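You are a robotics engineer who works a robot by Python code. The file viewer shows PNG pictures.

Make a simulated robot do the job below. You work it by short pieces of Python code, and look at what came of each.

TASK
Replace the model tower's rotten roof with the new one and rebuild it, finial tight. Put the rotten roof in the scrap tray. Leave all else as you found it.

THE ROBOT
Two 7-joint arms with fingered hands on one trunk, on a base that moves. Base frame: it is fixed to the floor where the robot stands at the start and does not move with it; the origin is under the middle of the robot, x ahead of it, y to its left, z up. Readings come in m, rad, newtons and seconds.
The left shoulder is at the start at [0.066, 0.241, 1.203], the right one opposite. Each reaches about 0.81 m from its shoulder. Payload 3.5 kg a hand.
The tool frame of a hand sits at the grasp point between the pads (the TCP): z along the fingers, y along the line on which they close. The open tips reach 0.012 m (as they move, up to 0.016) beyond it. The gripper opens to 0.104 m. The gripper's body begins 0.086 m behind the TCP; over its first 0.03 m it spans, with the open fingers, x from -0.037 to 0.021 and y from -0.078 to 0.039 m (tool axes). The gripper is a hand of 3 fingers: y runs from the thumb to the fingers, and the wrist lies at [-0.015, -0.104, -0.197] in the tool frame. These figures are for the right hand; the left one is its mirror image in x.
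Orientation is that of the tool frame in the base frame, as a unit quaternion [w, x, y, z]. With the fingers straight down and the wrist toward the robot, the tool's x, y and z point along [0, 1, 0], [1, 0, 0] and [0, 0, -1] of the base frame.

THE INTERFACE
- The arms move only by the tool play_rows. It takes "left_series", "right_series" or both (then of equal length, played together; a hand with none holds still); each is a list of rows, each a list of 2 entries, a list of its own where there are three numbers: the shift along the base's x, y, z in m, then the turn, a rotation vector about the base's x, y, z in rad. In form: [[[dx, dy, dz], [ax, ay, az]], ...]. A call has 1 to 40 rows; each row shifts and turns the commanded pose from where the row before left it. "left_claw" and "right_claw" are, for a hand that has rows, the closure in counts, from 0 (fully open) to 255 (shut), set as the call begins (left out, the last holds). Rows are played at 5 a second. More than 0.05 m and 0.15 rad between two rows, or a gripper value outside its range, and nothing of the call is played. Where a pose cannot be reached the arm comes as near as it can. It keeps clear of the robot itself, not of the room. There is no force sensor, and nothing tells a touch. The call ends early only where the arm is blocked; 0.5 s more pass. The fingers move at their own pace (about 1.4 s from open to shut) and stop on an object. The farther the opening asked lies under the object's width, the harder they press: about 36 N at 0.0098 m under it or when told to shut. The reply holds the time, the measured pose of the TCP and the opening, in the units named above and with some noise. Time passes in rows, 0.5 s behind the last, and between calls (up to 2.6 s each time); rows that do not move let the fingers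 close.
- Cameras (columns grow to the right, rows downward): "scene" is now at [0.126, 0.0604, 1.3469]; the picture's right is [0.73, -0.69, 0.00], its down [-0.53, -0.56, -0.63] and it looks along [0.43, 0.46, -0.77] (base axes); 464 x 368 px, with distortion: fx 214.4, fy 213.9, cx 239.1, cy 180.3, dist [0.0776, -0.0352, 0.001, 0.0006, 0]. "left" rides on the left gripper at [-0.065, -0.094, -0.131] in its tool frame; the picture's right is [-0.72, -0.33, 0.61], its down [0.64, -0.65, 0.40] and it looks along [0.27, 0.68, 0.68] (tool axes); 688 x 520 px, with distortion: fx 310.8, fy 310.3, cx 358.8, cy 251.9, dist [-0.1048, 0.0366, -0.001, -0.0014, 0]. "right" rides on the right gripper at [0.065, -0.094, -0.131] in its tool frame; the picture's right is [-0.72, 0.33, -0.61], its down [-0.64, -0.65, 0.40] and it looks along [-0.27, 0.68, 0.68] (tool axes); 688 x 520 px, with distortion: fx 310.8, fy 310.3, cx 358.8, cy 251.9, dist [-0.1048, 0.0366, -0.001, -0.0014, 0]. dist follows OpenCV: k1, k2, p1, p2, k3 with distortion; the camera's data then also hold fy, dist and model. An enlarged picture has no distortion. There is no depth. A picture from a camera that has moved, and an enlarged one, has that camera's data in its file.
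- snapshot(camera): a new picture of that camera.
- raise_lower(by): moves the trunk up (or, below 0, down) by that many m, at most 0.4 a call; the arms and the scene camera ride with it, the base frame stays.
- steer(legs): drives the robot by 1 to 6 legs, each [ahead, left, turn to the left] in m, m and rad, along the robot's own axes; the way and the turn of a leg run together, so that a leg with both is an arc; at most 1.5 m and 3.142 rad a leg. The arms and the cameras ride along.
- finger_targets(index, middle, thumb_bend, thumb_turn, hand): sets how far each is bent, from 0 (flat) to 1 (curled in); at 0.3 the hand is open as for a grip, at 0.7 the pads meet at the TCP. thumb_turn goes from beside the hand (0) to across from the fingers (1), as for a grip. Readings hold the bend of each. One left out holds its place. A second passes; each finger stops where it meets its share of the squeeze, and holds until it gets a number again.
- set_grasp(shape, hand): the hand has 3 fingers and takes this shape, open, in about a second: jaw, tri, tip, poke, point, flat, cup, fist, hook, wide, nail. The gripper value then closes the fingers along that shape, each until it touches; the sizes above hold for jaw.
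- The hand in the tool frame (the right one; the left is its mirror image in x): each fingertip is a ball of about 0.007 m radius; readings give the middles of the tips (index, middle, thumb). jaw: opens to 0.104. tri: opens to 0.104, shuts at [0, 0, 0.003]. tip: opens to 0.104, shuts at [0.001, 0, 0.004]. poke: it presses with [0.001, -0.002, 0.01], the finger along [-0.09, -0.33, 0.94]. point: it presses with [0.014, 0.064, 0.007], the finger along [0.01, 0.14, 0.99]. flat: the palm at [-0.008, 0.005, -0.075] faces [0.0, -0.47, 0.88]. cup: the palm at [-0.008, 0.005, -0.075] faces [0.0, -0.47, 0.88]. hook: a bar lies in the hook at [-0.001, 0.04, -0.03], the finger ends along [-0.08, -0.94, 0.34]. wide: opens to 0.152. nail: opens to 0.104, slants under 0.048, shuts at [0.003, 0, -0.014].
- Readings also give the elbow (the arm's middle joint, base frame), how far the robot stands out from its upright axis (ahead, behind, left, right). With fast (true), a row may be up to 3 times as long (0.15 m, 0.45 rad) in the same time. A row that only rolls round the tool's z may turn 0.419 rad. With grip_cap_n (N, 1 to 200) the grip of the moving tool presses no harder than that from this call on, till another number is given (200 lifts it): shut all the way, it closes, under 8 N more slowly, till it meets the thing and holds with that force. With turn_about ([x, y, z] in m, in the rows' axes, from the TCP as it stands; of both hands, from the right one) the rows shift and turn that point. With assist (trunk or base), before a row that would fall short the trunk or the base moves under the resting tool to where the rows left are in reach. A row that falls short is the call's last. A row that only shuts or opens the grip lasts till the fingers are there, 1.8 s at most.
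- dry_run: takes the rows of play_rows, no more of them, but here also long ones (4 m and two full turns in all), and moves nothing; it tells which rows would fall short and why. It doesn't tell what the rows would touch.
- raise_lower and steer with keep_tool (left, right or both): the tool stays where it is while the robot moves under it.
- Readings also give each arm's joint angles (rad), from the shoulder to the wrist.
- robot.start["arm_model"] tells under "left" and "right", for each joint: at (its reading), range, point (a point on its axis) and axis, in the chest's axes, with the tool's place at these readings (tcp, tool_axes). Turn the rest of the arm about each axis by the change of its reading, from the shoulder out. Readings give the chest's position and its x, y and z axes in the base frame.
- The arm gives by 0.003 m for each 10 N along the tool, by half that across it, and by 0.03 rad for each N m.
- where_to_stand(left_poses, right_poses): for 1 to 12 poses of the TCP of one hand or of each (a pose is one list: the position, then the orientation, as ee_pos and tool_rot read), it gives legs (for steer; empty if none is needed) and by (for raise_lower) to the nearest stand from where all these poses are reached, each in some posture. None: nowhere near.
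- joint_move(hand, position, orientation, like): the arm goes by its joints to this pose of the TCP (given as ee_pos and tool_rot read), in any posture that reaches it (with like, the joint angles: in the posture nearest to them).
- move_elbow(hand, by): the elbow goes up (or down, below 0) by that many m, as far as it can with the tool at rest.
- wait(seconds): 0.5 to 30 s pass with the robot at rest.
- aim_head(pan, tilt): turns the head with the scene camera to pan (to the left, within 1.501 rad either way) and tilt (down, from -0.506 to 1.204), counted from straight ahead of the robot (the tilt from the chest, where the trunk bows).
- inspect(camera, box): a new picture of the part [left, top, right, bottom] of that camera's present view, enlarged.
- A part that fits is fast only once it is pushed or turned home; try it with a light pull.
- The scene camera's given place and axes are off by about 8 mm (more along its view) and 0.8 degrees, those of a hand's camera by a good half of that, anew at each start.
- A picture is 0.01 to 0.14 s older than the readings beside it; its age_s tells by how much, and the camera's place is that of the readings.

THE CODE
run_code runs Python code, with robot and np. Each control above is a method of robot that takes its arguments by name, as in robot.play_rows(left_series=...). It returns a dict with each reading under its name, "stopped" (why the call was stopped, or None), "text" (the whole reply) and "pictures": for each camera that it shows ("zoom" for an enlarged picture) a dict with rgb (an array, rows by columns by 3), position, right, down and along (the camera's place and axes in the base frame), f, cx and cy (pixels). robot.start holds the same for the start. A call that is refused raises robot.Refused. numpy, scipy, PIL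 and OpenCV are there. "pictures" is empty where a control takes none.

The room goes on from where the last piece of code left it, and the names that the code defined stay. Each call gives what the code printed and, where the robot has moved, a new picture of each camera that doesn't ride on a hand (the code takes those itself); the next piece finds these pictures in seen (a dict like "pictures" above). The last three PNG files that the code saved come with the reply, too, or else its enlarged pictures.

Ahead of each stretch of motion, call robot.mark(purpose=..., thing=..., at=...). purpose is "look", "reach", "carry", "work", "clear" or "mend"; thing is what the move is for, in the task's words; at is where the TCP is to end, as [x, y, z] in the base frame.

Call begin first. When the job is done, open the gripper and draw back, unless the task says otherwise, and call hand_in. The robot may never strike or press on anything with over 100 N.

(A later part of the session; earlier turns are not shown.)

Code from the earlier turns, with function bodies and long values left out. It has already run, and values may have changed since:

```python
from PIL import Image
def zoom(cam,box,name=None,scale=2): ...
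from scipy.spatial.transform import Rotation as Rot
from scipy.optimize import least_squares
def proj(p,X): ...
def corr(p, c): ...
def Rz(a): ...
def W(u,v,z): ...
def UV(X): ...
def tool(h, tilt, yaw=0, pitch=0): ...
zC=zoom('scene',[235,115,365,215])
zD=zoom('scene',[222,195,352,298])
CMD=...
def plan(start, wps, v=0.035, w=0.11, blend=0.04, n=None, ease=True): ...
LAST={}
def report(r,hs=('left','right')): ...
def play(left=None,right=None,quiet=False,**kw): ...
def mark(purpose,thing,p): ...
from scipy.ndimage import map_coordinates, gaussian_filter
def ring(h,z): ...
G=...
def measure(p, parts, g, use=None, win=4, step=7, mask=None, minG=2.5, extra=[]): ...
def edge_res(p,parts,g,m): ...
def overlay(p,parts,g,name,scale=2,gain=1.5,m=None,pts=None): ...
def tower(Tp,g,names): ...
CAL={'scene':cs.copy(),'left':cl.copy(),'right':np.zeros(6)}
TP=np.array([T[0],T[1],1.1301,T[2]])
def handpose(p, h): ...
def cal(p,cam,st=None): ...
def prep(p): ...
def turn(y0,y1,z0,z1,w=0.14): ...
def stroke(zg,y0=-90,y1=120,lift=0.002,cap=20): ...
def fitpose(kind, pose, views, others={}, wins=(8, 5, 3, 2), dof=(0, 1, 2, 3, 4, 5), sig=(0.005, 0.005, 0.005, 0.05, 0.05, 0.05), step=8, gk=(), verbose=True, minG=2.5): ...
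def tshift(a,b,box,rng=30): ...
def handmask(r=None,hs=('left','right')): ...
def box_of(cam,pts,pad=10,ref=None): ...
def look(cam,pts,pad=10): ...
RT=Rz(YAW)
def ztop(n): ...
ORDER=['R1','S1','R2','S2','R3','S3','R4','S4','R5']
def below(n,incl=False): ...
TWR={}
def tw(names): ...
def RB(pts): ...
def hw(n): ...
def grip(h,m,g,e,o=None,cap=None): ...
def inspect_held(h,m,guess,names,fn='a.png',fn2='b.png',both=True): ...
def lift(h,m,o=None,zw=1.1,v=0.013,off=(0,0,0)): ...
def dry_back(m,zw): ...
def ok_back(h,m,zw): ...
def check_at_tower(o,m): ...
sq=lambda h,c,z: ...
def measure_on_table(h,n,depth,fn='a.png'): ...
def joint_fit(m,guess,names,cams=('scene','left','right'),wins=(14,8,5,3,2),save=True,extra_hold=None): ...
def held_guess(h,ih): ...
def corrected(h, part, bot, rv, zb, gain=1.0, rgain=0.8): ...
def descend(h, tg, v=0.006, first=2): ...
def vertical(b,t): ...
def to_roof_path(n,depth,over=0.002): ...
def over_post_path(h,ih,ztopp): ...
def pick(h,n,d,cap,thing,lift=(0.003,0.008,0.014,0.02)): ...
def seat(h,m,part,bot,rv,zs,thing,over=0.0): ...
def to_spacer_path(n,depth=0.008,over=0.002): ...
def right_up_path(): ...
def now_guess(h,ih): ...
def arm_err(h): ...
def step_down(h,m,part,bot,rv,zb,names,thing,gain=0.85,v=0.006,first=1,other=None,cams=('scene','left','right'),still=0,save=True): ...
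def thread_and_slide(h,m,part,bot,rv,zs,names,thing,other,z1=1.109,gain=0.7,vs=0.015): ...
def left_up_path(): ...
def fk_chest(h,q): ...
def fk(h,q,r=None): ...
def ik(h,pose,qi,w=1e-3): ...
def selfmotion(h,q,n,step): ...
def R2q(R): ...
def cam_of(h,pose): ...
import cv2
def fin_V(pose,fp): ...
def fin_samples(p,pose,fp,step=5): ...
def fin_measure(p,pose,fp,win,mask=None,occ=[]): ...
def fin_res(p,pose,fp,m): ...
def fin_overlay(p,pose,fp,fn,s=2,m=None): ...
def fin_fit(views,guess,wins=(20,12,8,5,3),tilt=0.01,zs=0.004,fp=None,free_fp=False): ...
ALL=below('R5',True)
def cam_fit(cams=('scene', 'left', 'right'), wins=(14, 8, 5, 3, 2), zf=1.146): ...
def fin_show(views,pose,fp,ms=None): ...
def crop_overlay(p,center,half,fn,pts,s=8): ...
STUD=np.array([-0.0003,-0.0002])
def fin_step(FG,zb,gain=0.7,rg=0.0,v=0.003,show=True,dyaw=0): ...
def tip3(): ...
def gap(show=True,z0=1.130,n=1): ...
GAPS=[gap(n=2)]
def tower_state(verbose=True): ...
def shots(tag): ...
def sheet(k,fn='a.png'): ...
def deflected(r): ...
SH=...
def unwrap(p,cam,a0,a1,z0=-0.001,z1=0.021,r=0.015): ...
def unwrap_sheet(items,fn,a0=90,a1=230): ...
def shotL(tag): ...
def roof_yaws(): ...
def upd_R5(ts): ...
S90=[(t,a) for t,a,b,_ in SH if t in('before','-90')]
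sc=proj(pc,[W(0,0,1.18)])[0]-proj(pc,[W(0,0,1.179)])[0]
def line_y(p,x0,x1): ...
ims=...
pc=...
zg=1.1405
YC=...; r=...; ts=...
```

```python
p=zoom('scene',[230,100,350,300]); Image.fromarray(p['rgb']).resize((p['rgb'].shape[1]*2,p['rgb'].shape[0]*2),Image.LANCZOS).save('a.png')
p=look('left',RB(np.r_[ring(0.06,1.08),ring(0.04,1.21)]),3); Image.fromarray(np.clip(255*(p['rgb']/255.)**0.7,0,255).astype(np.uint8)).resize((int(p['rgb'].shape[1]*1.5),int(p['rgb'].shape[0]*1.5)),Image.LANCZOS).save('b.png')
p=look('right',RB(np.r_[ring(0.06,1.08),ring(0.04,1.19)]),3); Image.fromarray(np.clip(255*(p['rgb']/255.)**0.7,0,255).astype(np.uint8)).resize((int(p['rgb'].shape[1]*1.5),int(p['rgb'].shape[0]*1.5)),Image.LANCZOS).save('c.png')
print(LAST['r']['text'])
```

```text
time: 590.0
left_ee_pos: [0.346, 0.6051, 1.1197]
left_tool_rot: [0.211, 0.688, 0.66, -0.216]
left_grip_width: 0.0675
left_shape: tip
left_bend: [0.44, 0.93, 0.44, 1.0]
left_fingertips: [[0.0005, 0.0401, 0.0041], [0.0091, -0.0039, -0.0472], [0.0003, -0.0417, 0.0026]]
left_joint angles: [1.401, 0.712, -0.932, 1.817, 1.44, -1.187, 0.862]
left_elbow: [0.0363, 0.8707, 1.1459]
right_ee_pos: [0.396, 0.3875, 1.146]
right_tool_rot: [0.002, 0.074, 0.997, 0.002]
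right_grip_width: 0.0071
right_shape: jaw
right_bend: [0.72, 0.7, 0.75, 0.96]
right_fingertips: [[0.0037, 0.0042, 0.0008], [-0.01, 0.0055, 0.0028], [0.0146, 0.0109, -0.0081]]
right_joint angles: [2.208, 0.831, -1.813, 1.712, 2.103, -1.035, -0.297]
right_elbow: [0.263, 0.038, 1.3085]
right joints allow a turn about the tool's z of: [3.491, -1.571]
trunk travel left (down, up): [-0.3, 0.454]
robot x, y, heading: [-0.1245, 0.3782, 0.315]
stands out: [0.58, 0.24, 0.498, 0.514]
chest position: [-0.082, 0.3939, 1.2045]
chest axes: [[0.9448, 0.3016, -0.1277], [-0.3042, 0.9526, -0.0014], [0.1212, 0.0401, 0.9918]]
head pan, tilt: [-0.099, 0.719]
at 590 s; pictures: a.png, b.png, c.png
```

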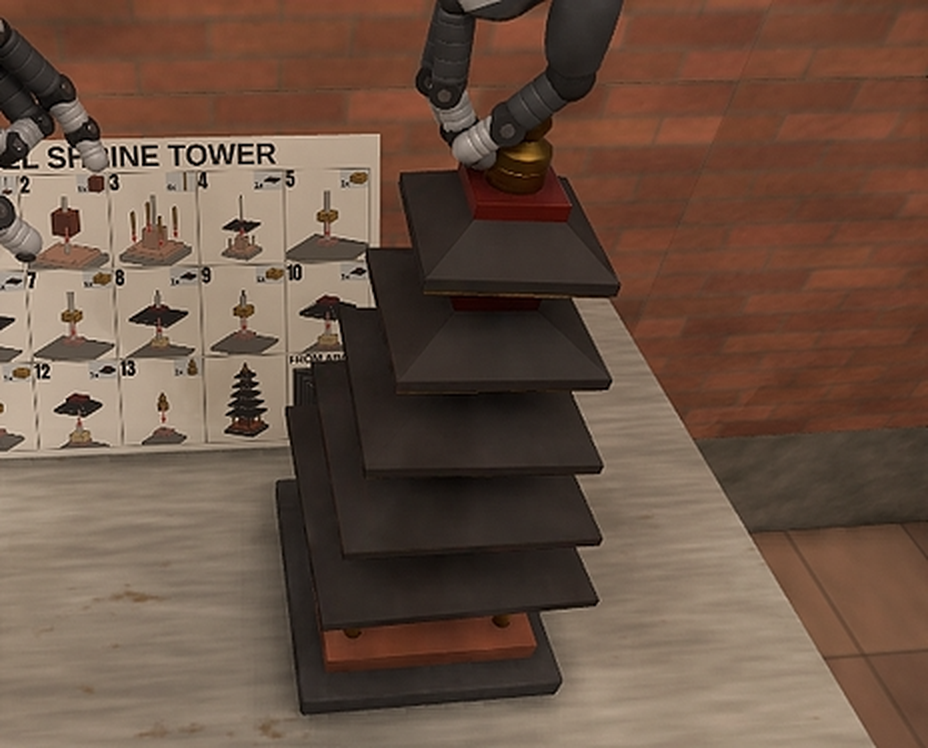

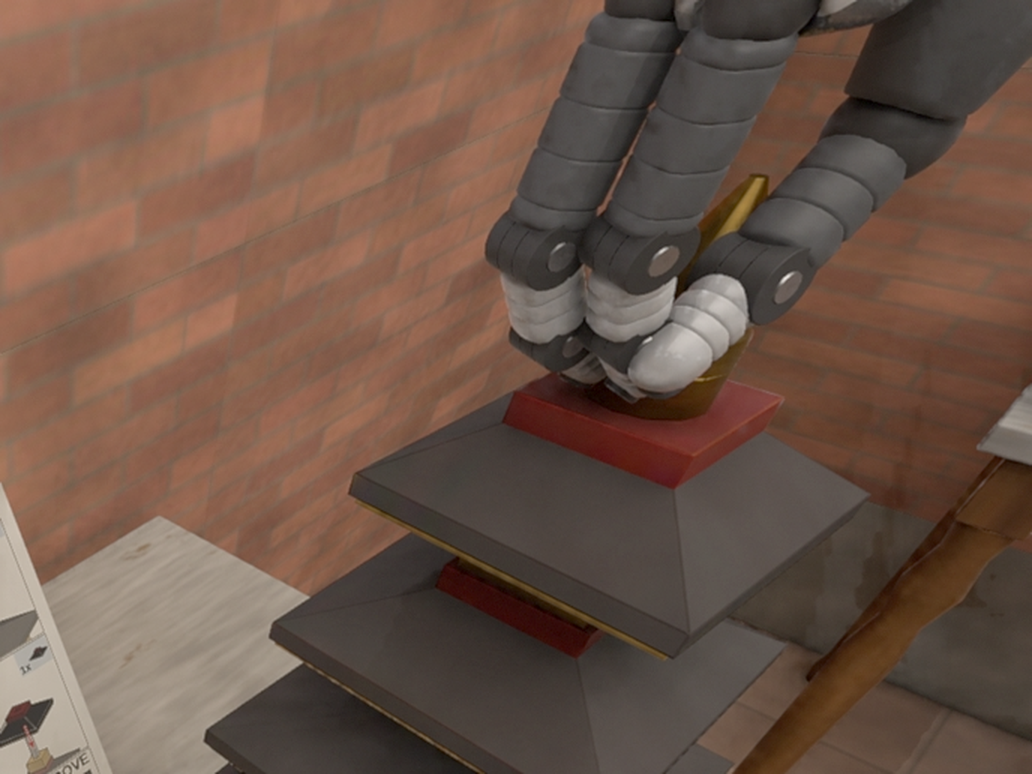

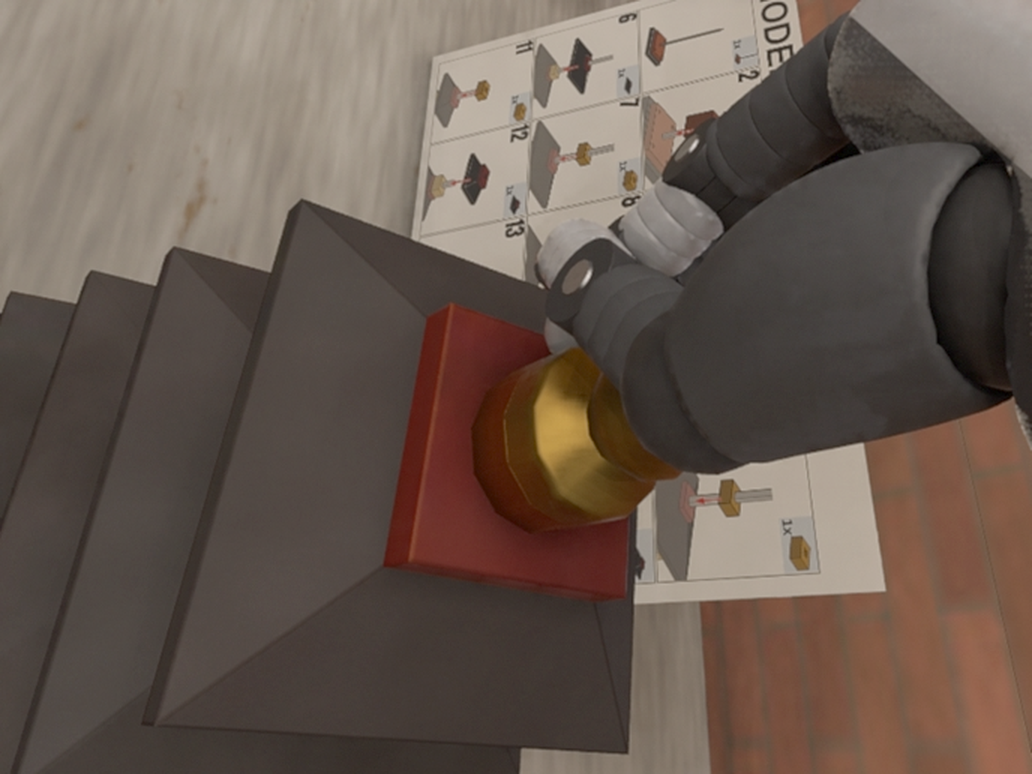

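```python
hm=handmask(); P0=tw(ALL)
for k,y in (('R2',-0.4),('R3',-2.45),('R4',-2.35),('R5',-5.4)): TWR[k]=(TWR[k][0],RT@Rz(np.radians(y)))
P0=tw(ALL)
ps_=[cal(zoom('scene',[235,135,335,225]),'scene'),cal(zoom('scene',[230,200,335,298]),'scene'),cal(look('left',RB(np.r_[ring(0.1,0.98),ring(0.04,1.15)]),3),'left'),cal(robot.inspect(camera='right',box=[60,130,440,520])['pictures']['zoom'],'right')]
for p in ps_: prep(p)
def moved(x):
    R=Rot.from_rotvec(RT@x[3:6]).as_matrix(); o=W(0,0,0.72); t=RT@x[:3]
    return {k:(o+t+R@(v[0]-o),R@v[1]) for k,v in P0.items()}
def rigid_fit(ps_,x0,wins=(25,16,10,6,3,2)):
    x=np.array(x0,float)
    for win in wins:
        ms=[measure(p,moved(x),G,win=win,step=9,mask=hm) for p in ps_]
        def f(x):
            Pm=moved(x); return np.concatenate([0.5*np.sign(e)*np.sqrt(np.log1p(e*e)) for p,m in zip(ps_,ms) for e in [edge_res(p,Pm,G,m)/max(0.6,win/4)]]+[x/np.r_[.01,.01,.01,.1,.1,.1]])
        x=least_squares(f,x,x_scale=0.001,max_nfev=15).x
    print('shift mm',(x[:3]*1000).round(2),'rot deg',np.degrees(x[3:]).round(2),[(len(e),round(float(np.median(np.abs(e))),2)) for p,m in zip(ps_,ms) for e in [edge_res(p,moved(x),G,m)]])
    return x
x=rigid_fit(ps_,[0,0,0.003,0.035,0,0]); Pm=moved(x)
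print('R5 top',UV(Pm['R5'][0])); hp=handpose(robot.snapshot(camera='right')['pictures']['right'],'right'); print('hand',UV(hp[0]))
for dz in (0,0.012,0.034,0.055): print(dz,(1000*hp[1].T@(Pm['R5'][0]+Pm['R5'][1][:,2]*dz-hp[0])).round(1),'upright:',(1000*hp[1].T@(W(0,0,1.128+dz)-hp[0])).round(1))
print('tool axes in uv',(RT.T@hp[1]).round(2))
overlay(ps_[0],Pm,G,'a.png',2); overlay(ps_[1],Pm,G,'b.png',2); overlay(ps_[3],Pm,G,'c.png',1.4)
```

```text
shift mm [ 0.72 -0.32  1.01] rot deg [ 1.45  0.1  -0.13] [(464, 0.43), (416, 0.4), (443, 1.0), (398, 0.67)]
R5 top [ 0.0014 -0.011   1.1289]
hand [0.0006 0.0039 1.1452]
0 [ -7.2 -13.1  16.3] upright: [-1.1 -3.8 17.2]
0.012 [ -7.5 -13.3   4.3] upright: [-1.2 -3.8  5.2]
0.034 [ -7.8 -13.7 -17.7] upright: [ -1.3  -3.7 -16.8]
0.055 [ -8.2 -14.1 -38.7] upright: [ -1.4  -3.7 -37.8]
tool axes in uv [[-0.9   0.44  0.01]
 [ 0.44  0.9   0.  ]
 [-0.    0.   -1.  ]]
at 590 s; pictures: a.png, b.png, c.png
```

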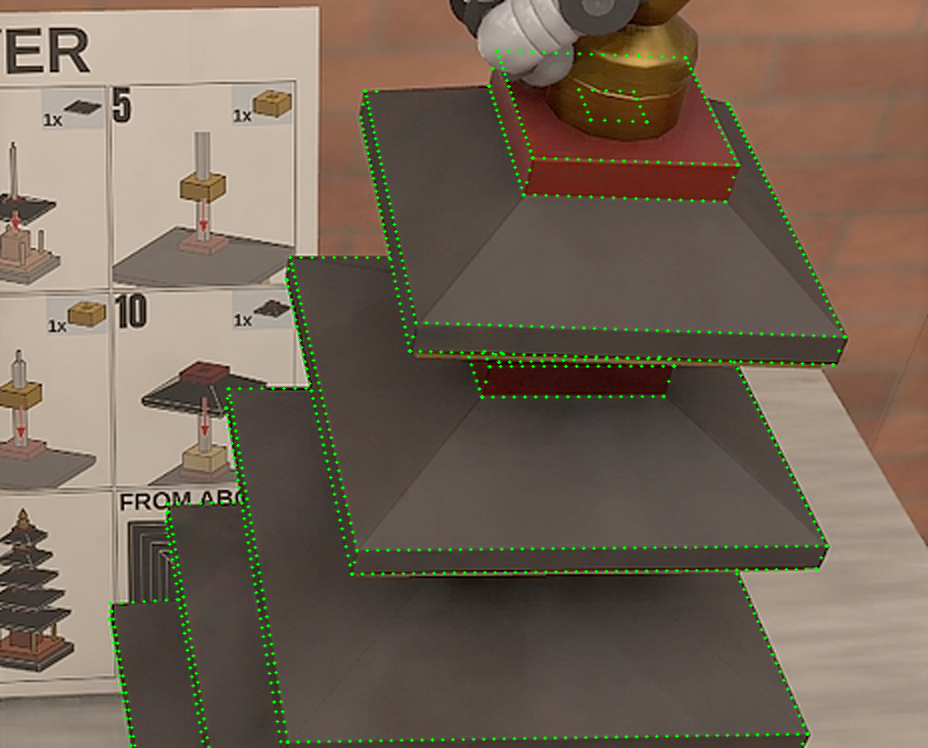

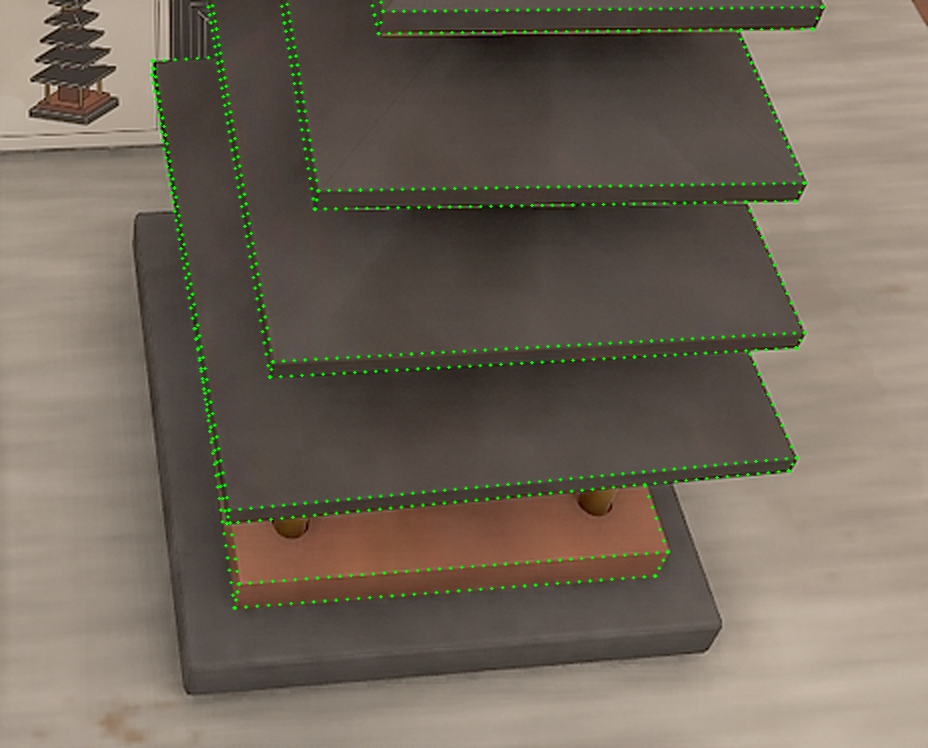

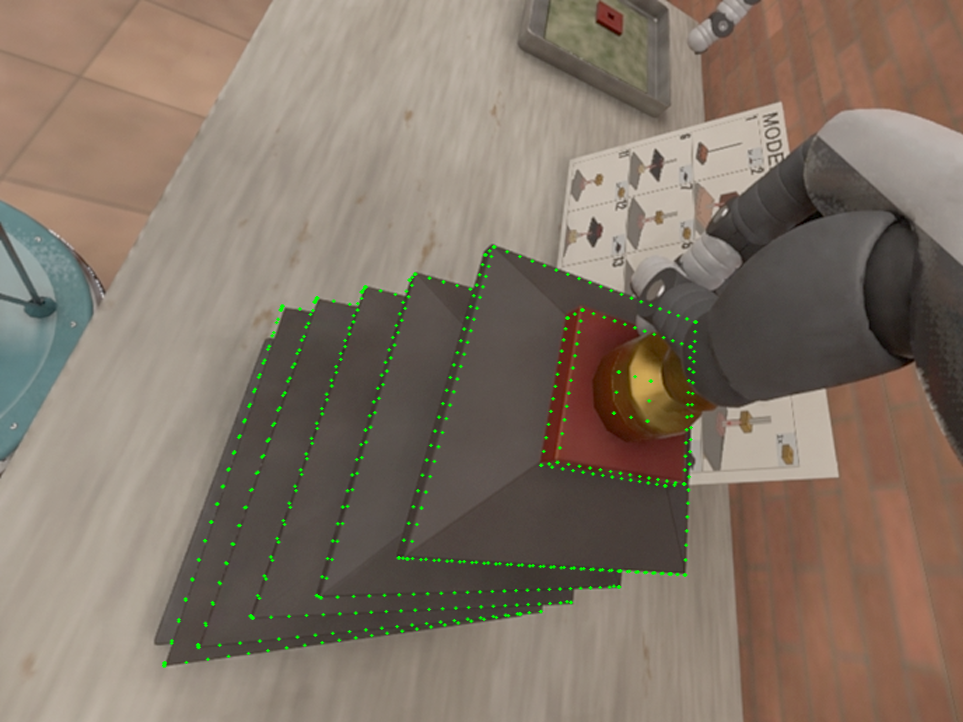

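```python
p,R=CMD['right']; d=RT@np.array([-0.003,0.018,0.0])
mark('mend','tower',p+d)
ps=[(p+d*t,R) for t in np.linspace(0,1,11)[1:]]
r=play(right=ps); print(r['right_fingertips'],r['right_grip_width'])
hm=handmask()
ps_=[cal(zoom('scene',[235,135,335,225]),'scene'),cal(zoom('scene',[230,200,335,298]),'scene'),cal(look('left',RB(np.r_[ring(0.1,0.98),ring(0.04,1.15)]),3),'left')]
for p in ps_: prep(p)
x=rigid_fit(ps_,[0,0,0,0.003,0,0]); Pm=moved(x); print('R5 top',UV(Pm['R5'][0]))
p=look('left',RB(np.r_[ring(0.06,1.08),ring(0.04,1.21)]),3); Image.fromarray(np.clip(255*(p['rgb']/255.)**0.7,0,255).astype(np.uint8)).resize((int(p['rgb'].shape[1]*1.5),int(p['rgb'].shape[0]*1.5)),Image.LANCZOS).save('b.png')
p=look('right',RB(np.r_[ring(0.06,1.08),ring(0.04,1.19)]),3); Image.fromarray(np.clip(255*(p['rgb']/255.)**0.7,0,255).astype(np.uint8)).resize((int(p['rgb'].shape[1]*1.5),int(p['rgb'].shape[0]*1.5)),Image.LANCZOS).save('c.png')
p=zoom('scene',[265,95,335,175]); Image.fromarray(p['rgb']).resize((p['rgb'].shape[1]*2,p['rgb'].shape[0]*2),Image.LANCZOS).save('a.png')
```

```text
right uvz [-0.0005  0.0193  1.1451] err mm [2.5 1.3 4.6] rot err deg [ 0.15  0.06 -0.22] w 0.0011 q [2.206, 0.796, -1.808, 1.719, 2.089, -1.019, -0.253]
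[[0.0045, 0.0022, 0.0003], [-0.0129, 0.0027, 0.0033], [0.0159, 0.0104, -0.0064]] 0.0011
shift mm [ 0.28 -0.67 -1.28] rot deg [ 0.02  0.06 -0.01] [(444, 0.52), (433, 0.42), (479, 0.4)]
R5 top [ 0.0006 -0.0011  1.1268]
at 592 s; pictures: scene, b.png, c.png, a.png
```

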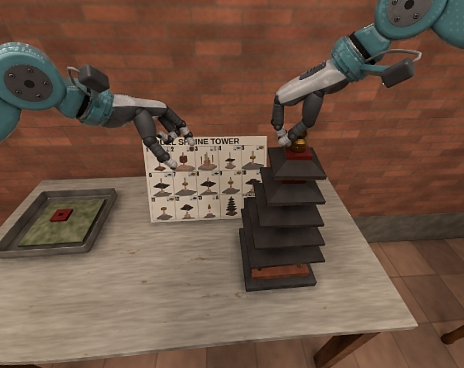

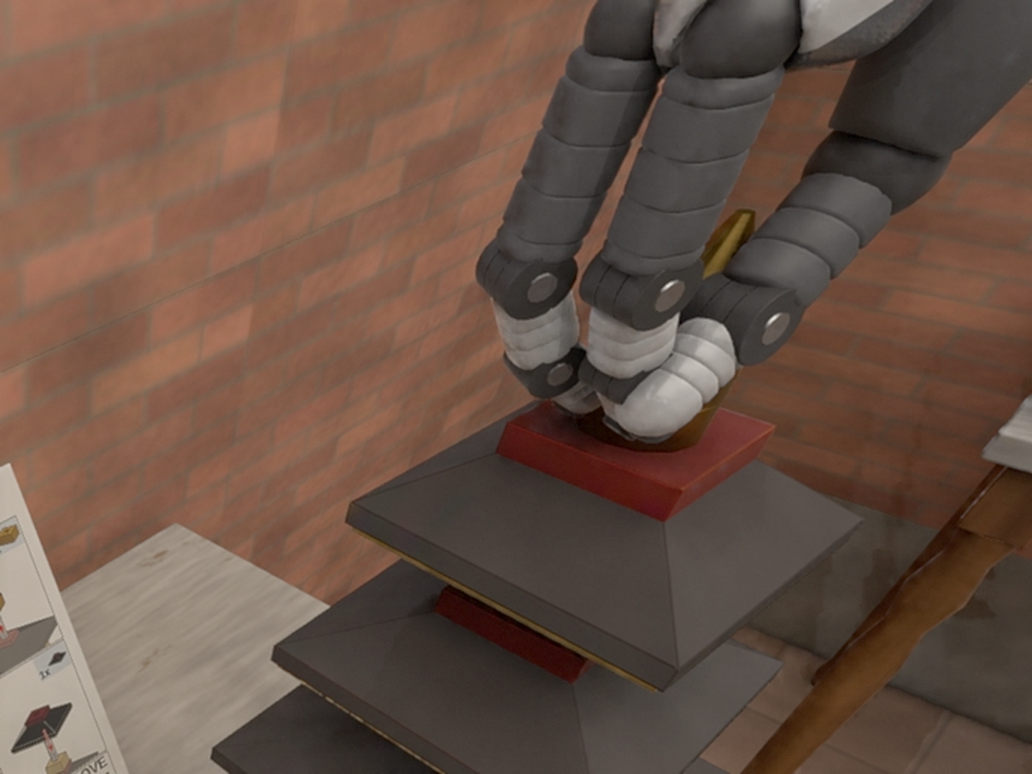

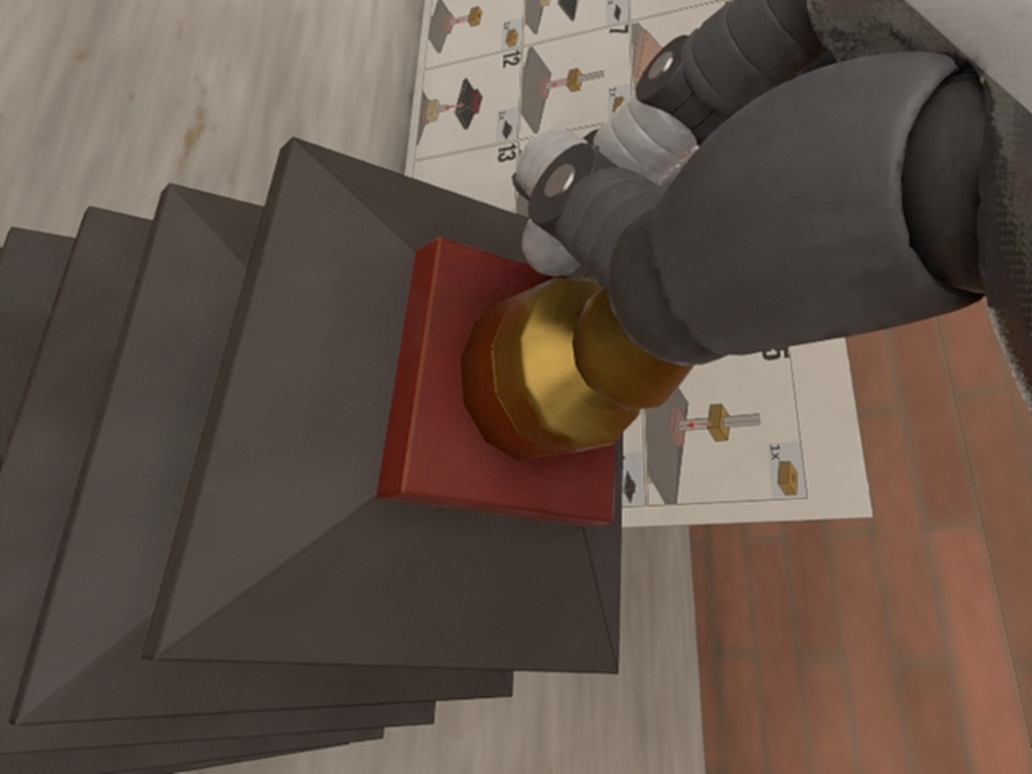

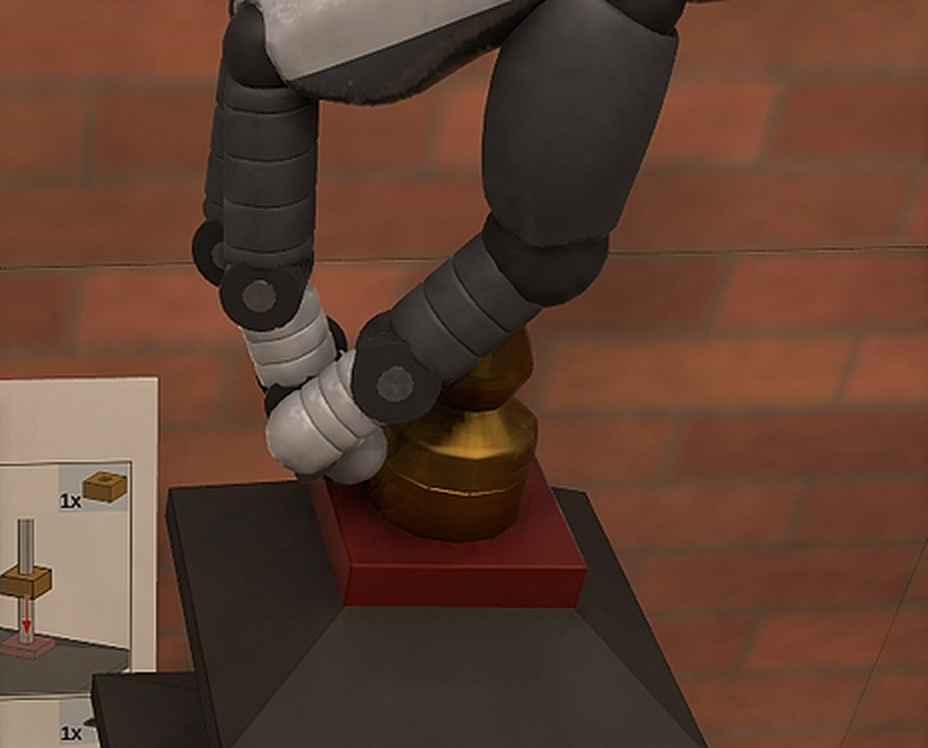

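```python
p,R=CMD['right']; up=(p+RT@np.array([-0.006,0.008,0.075]),R)
mark('mend','finial',up[0])
r=play(right=plan(CMD['right'],[(p+RT@np.array([-0.006,0.008,0.02]),R),up],v=0.018,blend=0.01))
r=play(right=[up],right_claw=110); print(r['right_fingertips'],r['right_bend'])
import os,glob
fs=sorted(glob.glob('*.png')); print(os.getcwd(),len(fs),fs[:30])
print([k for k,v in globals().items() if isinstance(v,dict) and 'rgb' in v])
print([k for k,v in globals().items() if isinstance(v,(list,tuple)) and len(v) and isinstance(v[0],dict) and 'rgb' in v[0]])
p=zoom('scene',[265,95,335,175]); Image.fromarray(p['rgb']).resize((p['rgb'].shape[1]*2,p['rgb'].shape[0]*2),Image.LANCZOS).save('a.png')
```

```text
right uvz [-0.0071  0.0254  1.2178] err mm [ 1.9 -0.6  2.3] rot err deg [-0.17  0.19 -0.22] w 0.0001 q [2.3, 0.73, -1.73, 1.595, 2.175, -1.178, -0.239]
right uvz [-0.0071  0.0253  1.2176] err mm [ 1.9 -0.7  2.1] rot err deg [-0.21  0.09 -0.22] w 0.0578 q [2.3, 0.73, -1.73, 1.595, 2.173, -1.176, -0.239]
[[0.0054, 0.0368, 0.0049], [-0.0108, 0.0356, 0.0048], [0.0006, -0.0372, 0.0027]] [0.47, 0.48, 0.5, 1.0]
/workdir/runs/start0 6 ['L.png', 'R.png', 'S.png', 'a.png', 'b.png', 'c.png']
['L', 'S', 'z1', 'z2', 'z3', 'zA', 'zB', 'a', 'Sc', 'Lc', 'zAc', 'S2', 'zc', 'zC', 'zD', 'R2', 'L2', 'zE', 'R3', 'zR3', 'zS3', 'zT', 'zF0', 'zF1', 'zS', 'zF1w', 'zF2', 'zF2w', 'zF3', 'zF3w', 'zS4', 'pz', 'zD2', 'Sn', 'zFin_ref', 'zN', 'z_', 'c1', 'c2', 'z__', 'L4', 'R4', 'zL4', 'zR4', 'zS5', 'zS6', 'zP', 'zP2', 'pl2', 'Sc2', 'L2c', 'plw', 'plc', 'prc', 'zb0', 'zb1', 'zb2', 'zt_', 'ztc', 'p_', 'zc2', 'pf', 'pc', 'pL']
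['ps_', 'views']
at 596 s; pictures: scene, a.png
```

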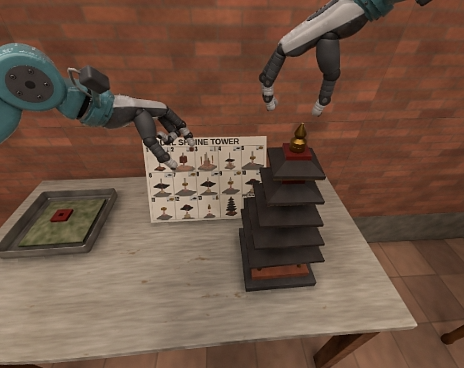

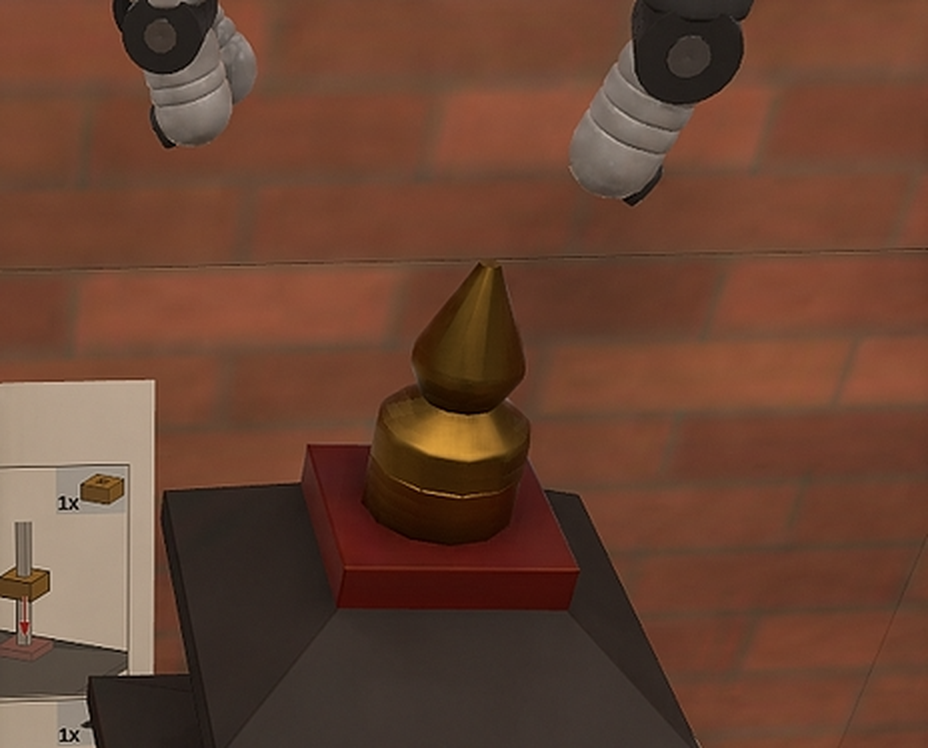

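```python
names=['zA','zB','zC','zD','zE','zS3','zT','zF0','zF1','zF1w','zF2','zFin_ref']
tiles=[]
for n in names:
    p=globals()[n]; print(n,p['rgb'].shape,round(p['f']),UV(p['position']).round(4))
    im=np.clip(255*(p['rgb']/255.)**0.7,0,255).astype(np.uint8); s=min(400/im.shape[1],320/im.shape[0]); im=cv2.resize(im,None,fx=s,fy=s); t=np.zeros((320,400,3),np.uint8); t[:im.shape[0],:im.shape[1]]=im[:320,:400]
    cv2.putText(t,n,(5,22),0,0.7,(0,255,0),2); tiles.append(t)
Image.fromarray(np.vstack([np.hstack(tiles[i:i+4]) for i in (0,4,8)])).save('a.png')
```

```text
zA (374, 464, 3) 820 [-0.3558 -0.2247  1.3469]
zB (374, 464, 3) 803 [-0.3558 -0.2247  1.3469]
zC (374, 464, 3) 782 [-0.3385  0.1453  1.3616]
zD (374, 464, 3) 778 [-0.3385  0.1453  1.3616]
zE (374, 464, 3) 915 [-0.3385  0.1453  1.3616]
zS3 (374, 464, 3) 774 [-0.3385  0.1454  1.3614]
zT (516, 688, 3) 913 [0.0647 0.097  1.3362]
zF0 (516, 688, 3) 835 [0.0661 0.0942 1.2713]
zF1 (516, 688, 3) 835 [0.0391 0.1069 1.2721]
zF1w (516, 688, 3) 497 [0.0391 0.1069 1.2721]
zF2 (516, 688, 3) 835 [-0.1068  0.0391  1.2721]
zFin_ref (516, 688, 3) 835 [-0.0071 -0.1143  1.2774]
at 596 s; pictures: a.png
```

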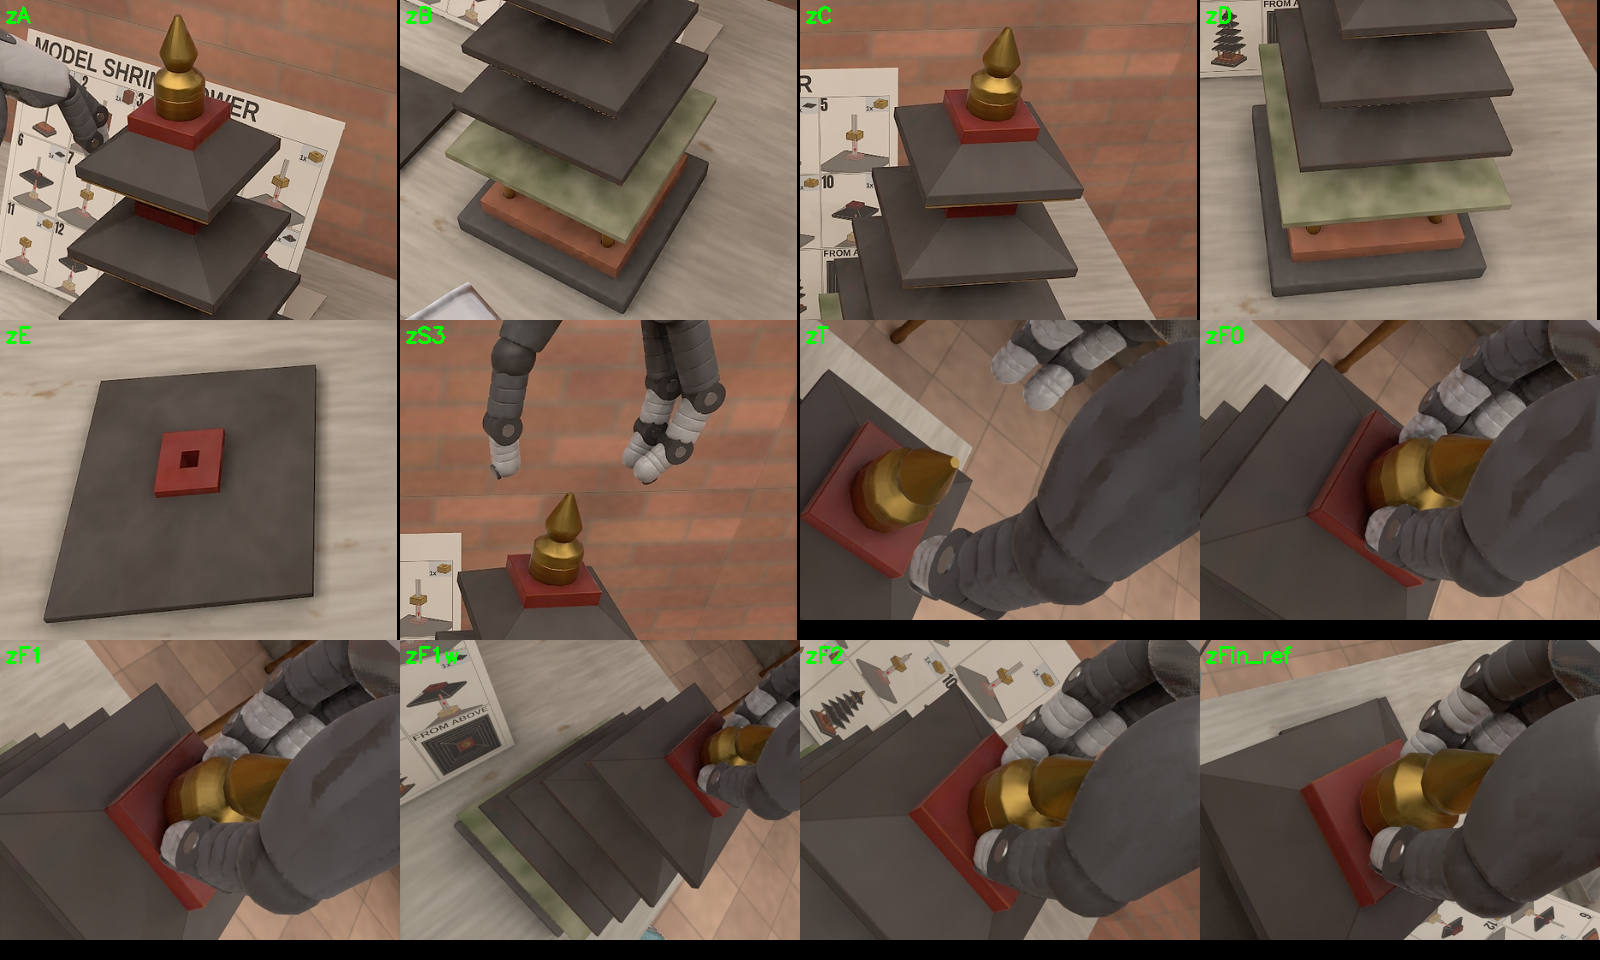

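```python
def heights(pics,parts,wins=(10,6,4,2,2),mask=None):
    # camera refined on all parts; every roof gets its own du,dv,dz,yaw; the plinth is the reference
    ks=['R2','R3','R4','R5']; x=np.zeros(6+4*len(ks))
    for p in pics: prep(p)
    def mk(x):
        P=dict(parts)
        for i,k in enumerate(ks):
            d=x[6+4*i:10+4*i]; P[k]=(parts[k][0]+RT@d[:3],parts[k][1]@Rz(d[3]))
        return P
    sg=np.r_[[.002]*3,[.002]*3,np.tile([.0004,.0004,.001,.02],len(ks))]
    for win in wins:
        ms=[measure(corr(p,CAL['scene']+x[:6]),mk(x),G,win=win,step=5,mask=mask) for p in pics]
        def f(x):
            P=mk(x); return np.concatenate([0.5*np.sign(e)*np.sqrt(np.log1p(e*e)) for p,m in zip(pics,ms) for e in [edge_res(corr(p,CAL['scene']+x[:6]),P,G,m)/max(0.6,win/4)]]+[x/sg])
        x=least_squares(f,x,x_scale=0.001,max_nfev=12).x
    P=mk(x); pc=corr(pics[0],CAL['scene']+x[:6])
    zs=np.arange(1.178,1.190,0.00002); q=proj(pc,[W(STUD[0],STUD[1],z) for z in zs]); im=pics[0]['rgb'].astype(float)
    ch=[np.mean([map_coordinates(im[:,:,c],[q[:,1],q[:,0]+d],order=3) for d in (-1,0,1)],0) for c in range(3)]
    val=gaussian_filter(ch[2]/(ch[0]+ch[1]+1),4); lo,hi=np.median(val[:100]),np.median(val[-100:]); k=np.where(val<(lo+hi)/2)[0].max()
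    zz=np.arange(0.008,0.016,0.00002); best=[]
    for a in np.radians(np.arange(140,176,2)):
        q=proj(pc,[W(STUD[0]+0.0149*np.cos(a),STUD[1]+0.0149*np.sin(a),1.128+z) for z in zz]); v=map_coordinates(im.sum(2),[q[:,1],q[:,0]],order=3); v=v-gaussian_filter(v,40); best.append(zz[v[30:-30].argmax()+30])
    print('R5 top',UV(P['R5'][0]).round(4),'tip',round(zs[k],5),'seam',round(1.128+np.median(best),5),'seam-R5',round(1000*(1.128+np.median(best)-P['R5'][0][2]),2),'z',[round(P[k][0][2],4) for k in ks],'yaw',[round(float(np.degrees(Rot.from_matrix(RT.T@P[k][1]).as_rotvec()[2])),1) for k in ks])
    return P,pc
Porig=tower(TP,G,ALL)
print('original'); _=heights([zC,zD],Porig)
print('now')
for i in range(3):
    ref=robot.snapshot(camera='scene')['pictures']['scene']
    a=zoom('scene',box_of('scene',RB(np.r_[ring(0.07,1.02),ring(0.02,1.195)]),3,ref)); b=zoom('scene',box_of('scene',RB(np.r_[ring(0.11,0.72),ring(0.08,0.97)]),3,ref))
    Pn,pcn=heights([a,b],tw(ALL))
print(a['f'],b['f'],tip3())
```

```text
original
R5 top [ 0.0001 -0.      1.1278] tip 1.18328 seam 1.13929 seam-R5 11.46 z [np.float64(0.9425), np.float64(1.0046), np.float64(1.0663), np.float64(1.1278)] yaw [-0.0, 0.1, 0.1, 0.1]
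now
R5 top [-0.0001 -0.0004  1.1279] tip 1.18366 seam 1.13952 seam-R5 11.59 z [np.float64(0.9428), np.float64(1.0047), np.float64(1.0667), np.float64(1.1279)] yaw [-0.5, -2.4, -2.3, -5.0]
R5 top [-0.0001 -0.0004  1.1279] tip 1.18372 seam 1.13952 seam-R5 11.58 z [np.float64(0.9429), np.float64(1.0047), np.float64(1.0667), np.float64(1.1279)] yaw [-0.5, -2.4, -2.2, -5.0]
R5 top [-0.0001 -0.0004  1.128 ] tip 1.1837 seam 1.13952 seam-R5 11.57 z [np.float64(0.9429), np.float64(1.0047), np.float64(1.0667), np.float64(1.128)] yaw [-0.5, -2.4, -2.2, -5.0]
737.5 663.6 1.1828500000000102
at 596 s; pictures: 1593_zoom.png, 1594_zoom.png, 1595_zoom.png
```

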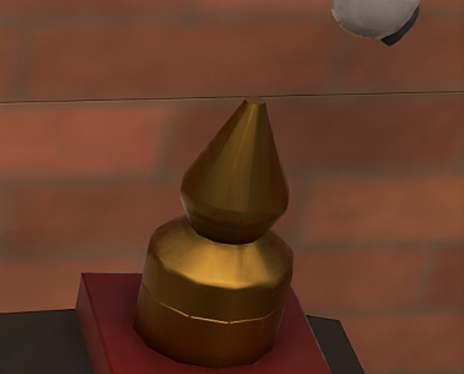

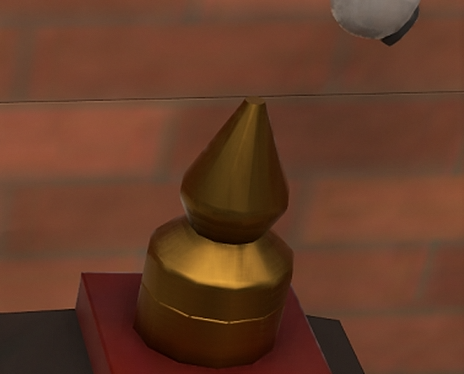

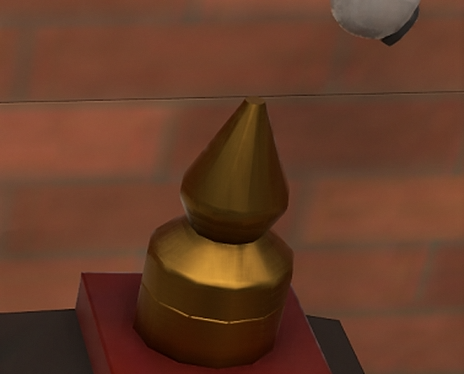

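```python
tiles=[]
for n in ['zS3','zS','zF1w','zF2w','zF3w','zS4','zD2','zN','zS5','zS6','c1','c2']:
    p=globals()[n]; cam='scene' if p['rgb'].shape[1]==464 else 'right'; txt=''
    try:
        pc=cal(p,cam); ps=fitpose('R5',Porig['R5'],[(pc,None)],others=Porig,wins=(16,10,5,3,2),dof=(0,1,2,5),sig=(.003,.003,.003,.05,.05,.1),verbose=False)
        txt=str(round(float(np.degrees(Rot.from_matrix(RT.T@ps[1]).as_rotvec()[2])),2))
    except Exception as e: txt='-'
    print(n,cam,round(p['f']),UV(p['position']).round(3),'R5 yaw',txt, p.get('age_s'))
    im=np.clip(255*(p['rgb']/255.)**0.7,0,255).astype(np.uint8); s=min(400/im.shape[1],320/im.shape[0]); im=cv2.resize(im,None,fx=s,fy=s); t=np.zeros((320,400,3),np.uint8); t[:im.shape[0],:im.shape[1]]=im[:320,:400]
    cv2.putText(t,n+' '+txt,(5,22),0,0.7,(0,255,0),2); tiles.append(t)
Image.fromarray(np.vstack([np.hstack(tiles[i:i+4]) for i in (0,4,8)])).save('a.png')
```

```text
zS3 scene 774 [-0.339  0.145  1.361] R5 yaw 0.13 0.025
zS scene 1240 [-0.338  0.146  1.362] R5 yaw 2.11 0.023
zF1w right 497 [0.039 0.107 1.272] R5 yaw 0.33 0.044
zF2w right 497 [-0.107  0.039  1.272] R5 yaw 2.23 0.044
zF3w right 497 [-0.011 -0.113  1.272] R5 yaw 2.32 0.043
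zS4 scene 1240 [-0.338  0.145  1.362] R5 yaw 1.98 0.022
zD2 scene 778 [-0.338  0.145  1.36 ] R5 yaw 0.0 0.052
zN right 801 [-0.265  0.551  1.181] R5 yaw 0.0 0.049
zS5 scene 643 [-0.339  0.145  1.363] R5 yaw 2.15 0.047
zS6 scene 778 [-0.339  0.145  1.363] R5 yaw 0.0 0.04
c1 scene 1444 [-0.349  0.151  1.358] R5 yaw 0.0 0.032
c2 scene 1444 [-0.349  0.151  1.358] R5 yaw 0.0 0.051
at 596 s; pictures: a.png
```

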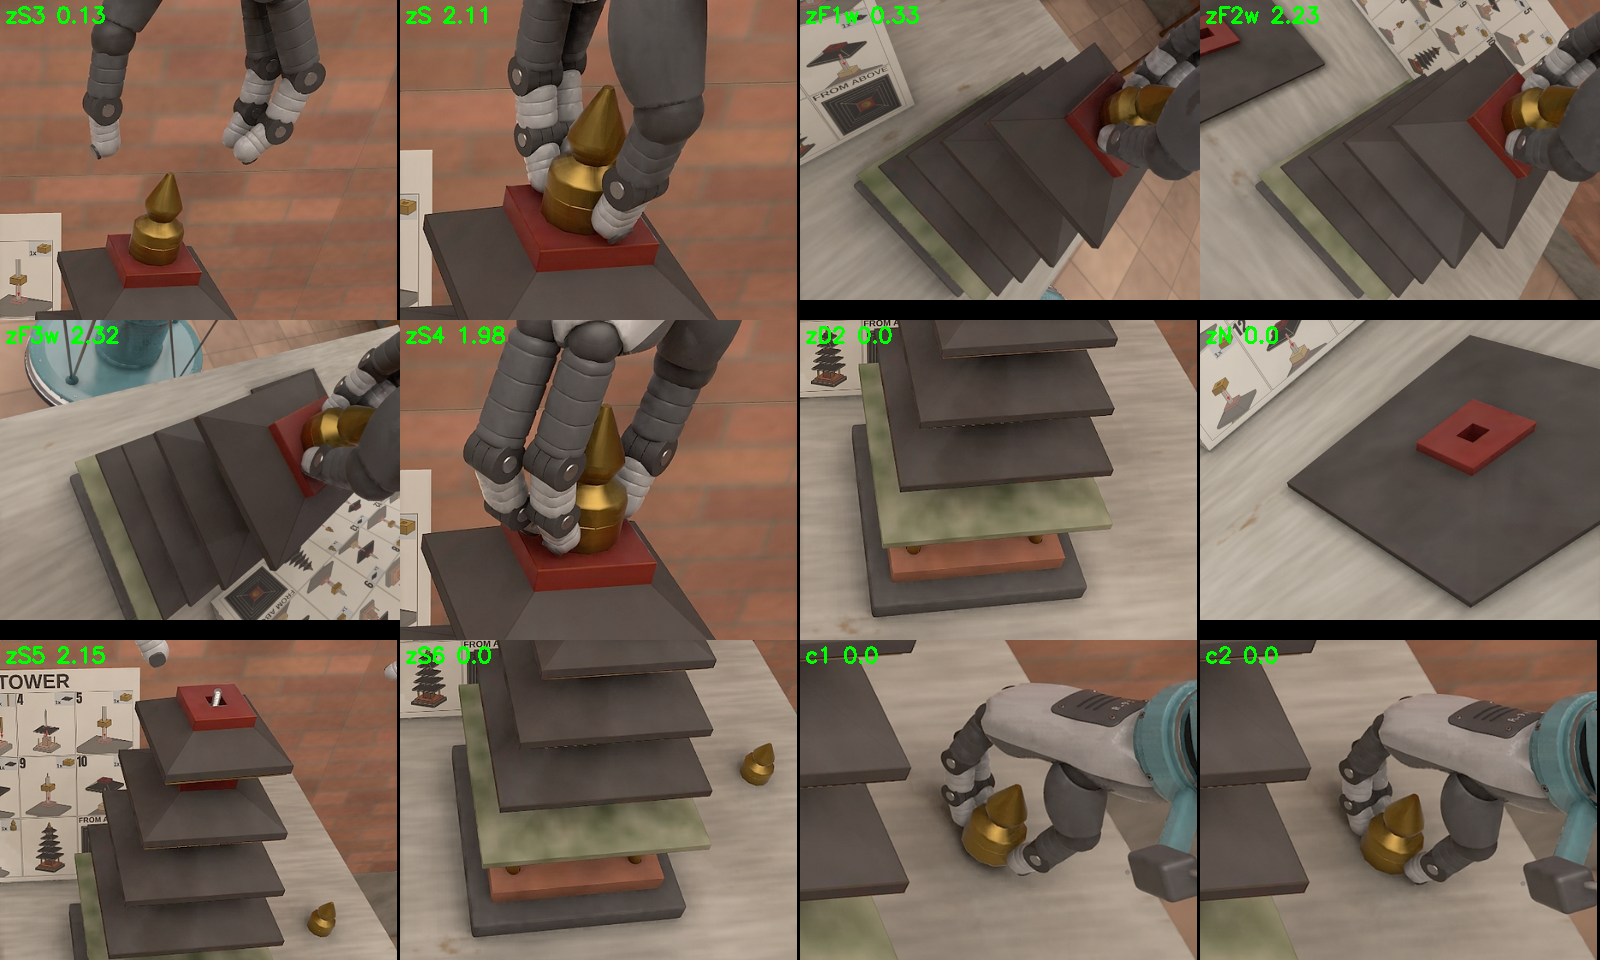

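```python
shots('now')
unwrap_sheet([(t,a,'scene') for t,a,b,_ in [SH[-4],SH[-3],SH[-1]]],'b.png')
tower_state(); print(roof_yaws())
```

```text
{'plinth': [-0.15, -0.57, 0.03], 'R1': [0.34, -0.33, 1.25], 'R5': [-0.78, -0.73, -5.01]}
{'R2': -0.49, 'R3': -2.5, 'R4': -2.37}
at 596 s; pictures: b.png
```

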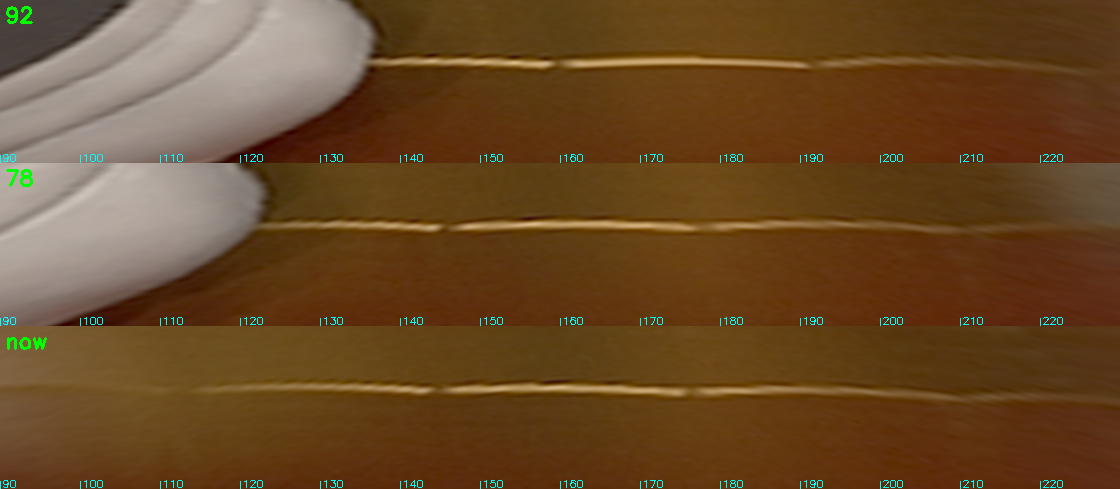

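```python
Rg=tool('right',0,60); C=np.array([-0.0008,-0.0008])
gp=(W(C[0],C[1],1.1410),Rg)
mark('reach','finial',gp[0])
ps=plan(CMD['right'],[(W(C[0],C[1],1.195),Rg),gp],v=0.016,blend=0.012)
r=play(right=ps)
hp=handpose(robot.snapshot(camera='right')['pictures']['right'],'right'); print('hand',UV(hp[0]))
off=UV(hp[0])[:2]-C
if np.abs(off).max()<0.0035 and not r['stopped']:
    mark('work','finial',gp[0]+[0,0,0.004])
    r=play(right=[gp],right_claw=255,grip_cap_n=12); print(r['right_fingertips']); t0=tip3(); shots('gripped')
    r=play(right=[(gp[0]+[0,0,z],Rg) for z in (0.001,0.0025,0.004,0.005)]); print(r['right_fingertips']); t1=tip3(); shots('pulled')
    print('tip before/after',t0,t1); tower_state(); sheet(3)
```

```text
right uvz [-0.0001 -0.0015  1.1449] err mm [ 0.7 -0.7  3.9] rot err deg [-0.06  0.15 -0.01] w 0.0582 q [2.211, 0.846, -1.812, 1.744, 2.049, -1.03, -0.202]
hand [-0.0015 -0.002   1.1446]
right uvz [ 0.0007 -0.0012  1.1456] err mm [ 1.5 -0.4  4.6] rot err deg [ 0.05  0.1  -0.01] w 0.0252 q [2.211, 0.846, -1.812, 1.742, 2.049, -1.03, -0.202]
[[0.0064, 0.0205, 0.0041], [-0.0109, 0.0175, 0.0038], [0.0002, -0.0213, 0.0031]]
right uvz [-0.0003 -0.0001  1.146 ] err mm [0.5 0.7 0. ] rot err deg [-0.16  0.2  -0.01] w 0.0243 q [2.213, 0.845, -1.808, 1.742, 2.051, -1.037, -0.201]
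[[0.0064, 0.0205, 0.0041], [-0.0109, 0.0175, 0.0038], [-0.0004, -0.02, 0.003]]
tip before/after 1.1820500000000085 1.1820500000000085
{'plinth': [-0.04, -0.47, 0.01], 'R1': [0.52, -0.24, 1.25], 'R5': [-0.62, -0.76, -4.97]}
at 601 s; pictures: scene, a.png
```

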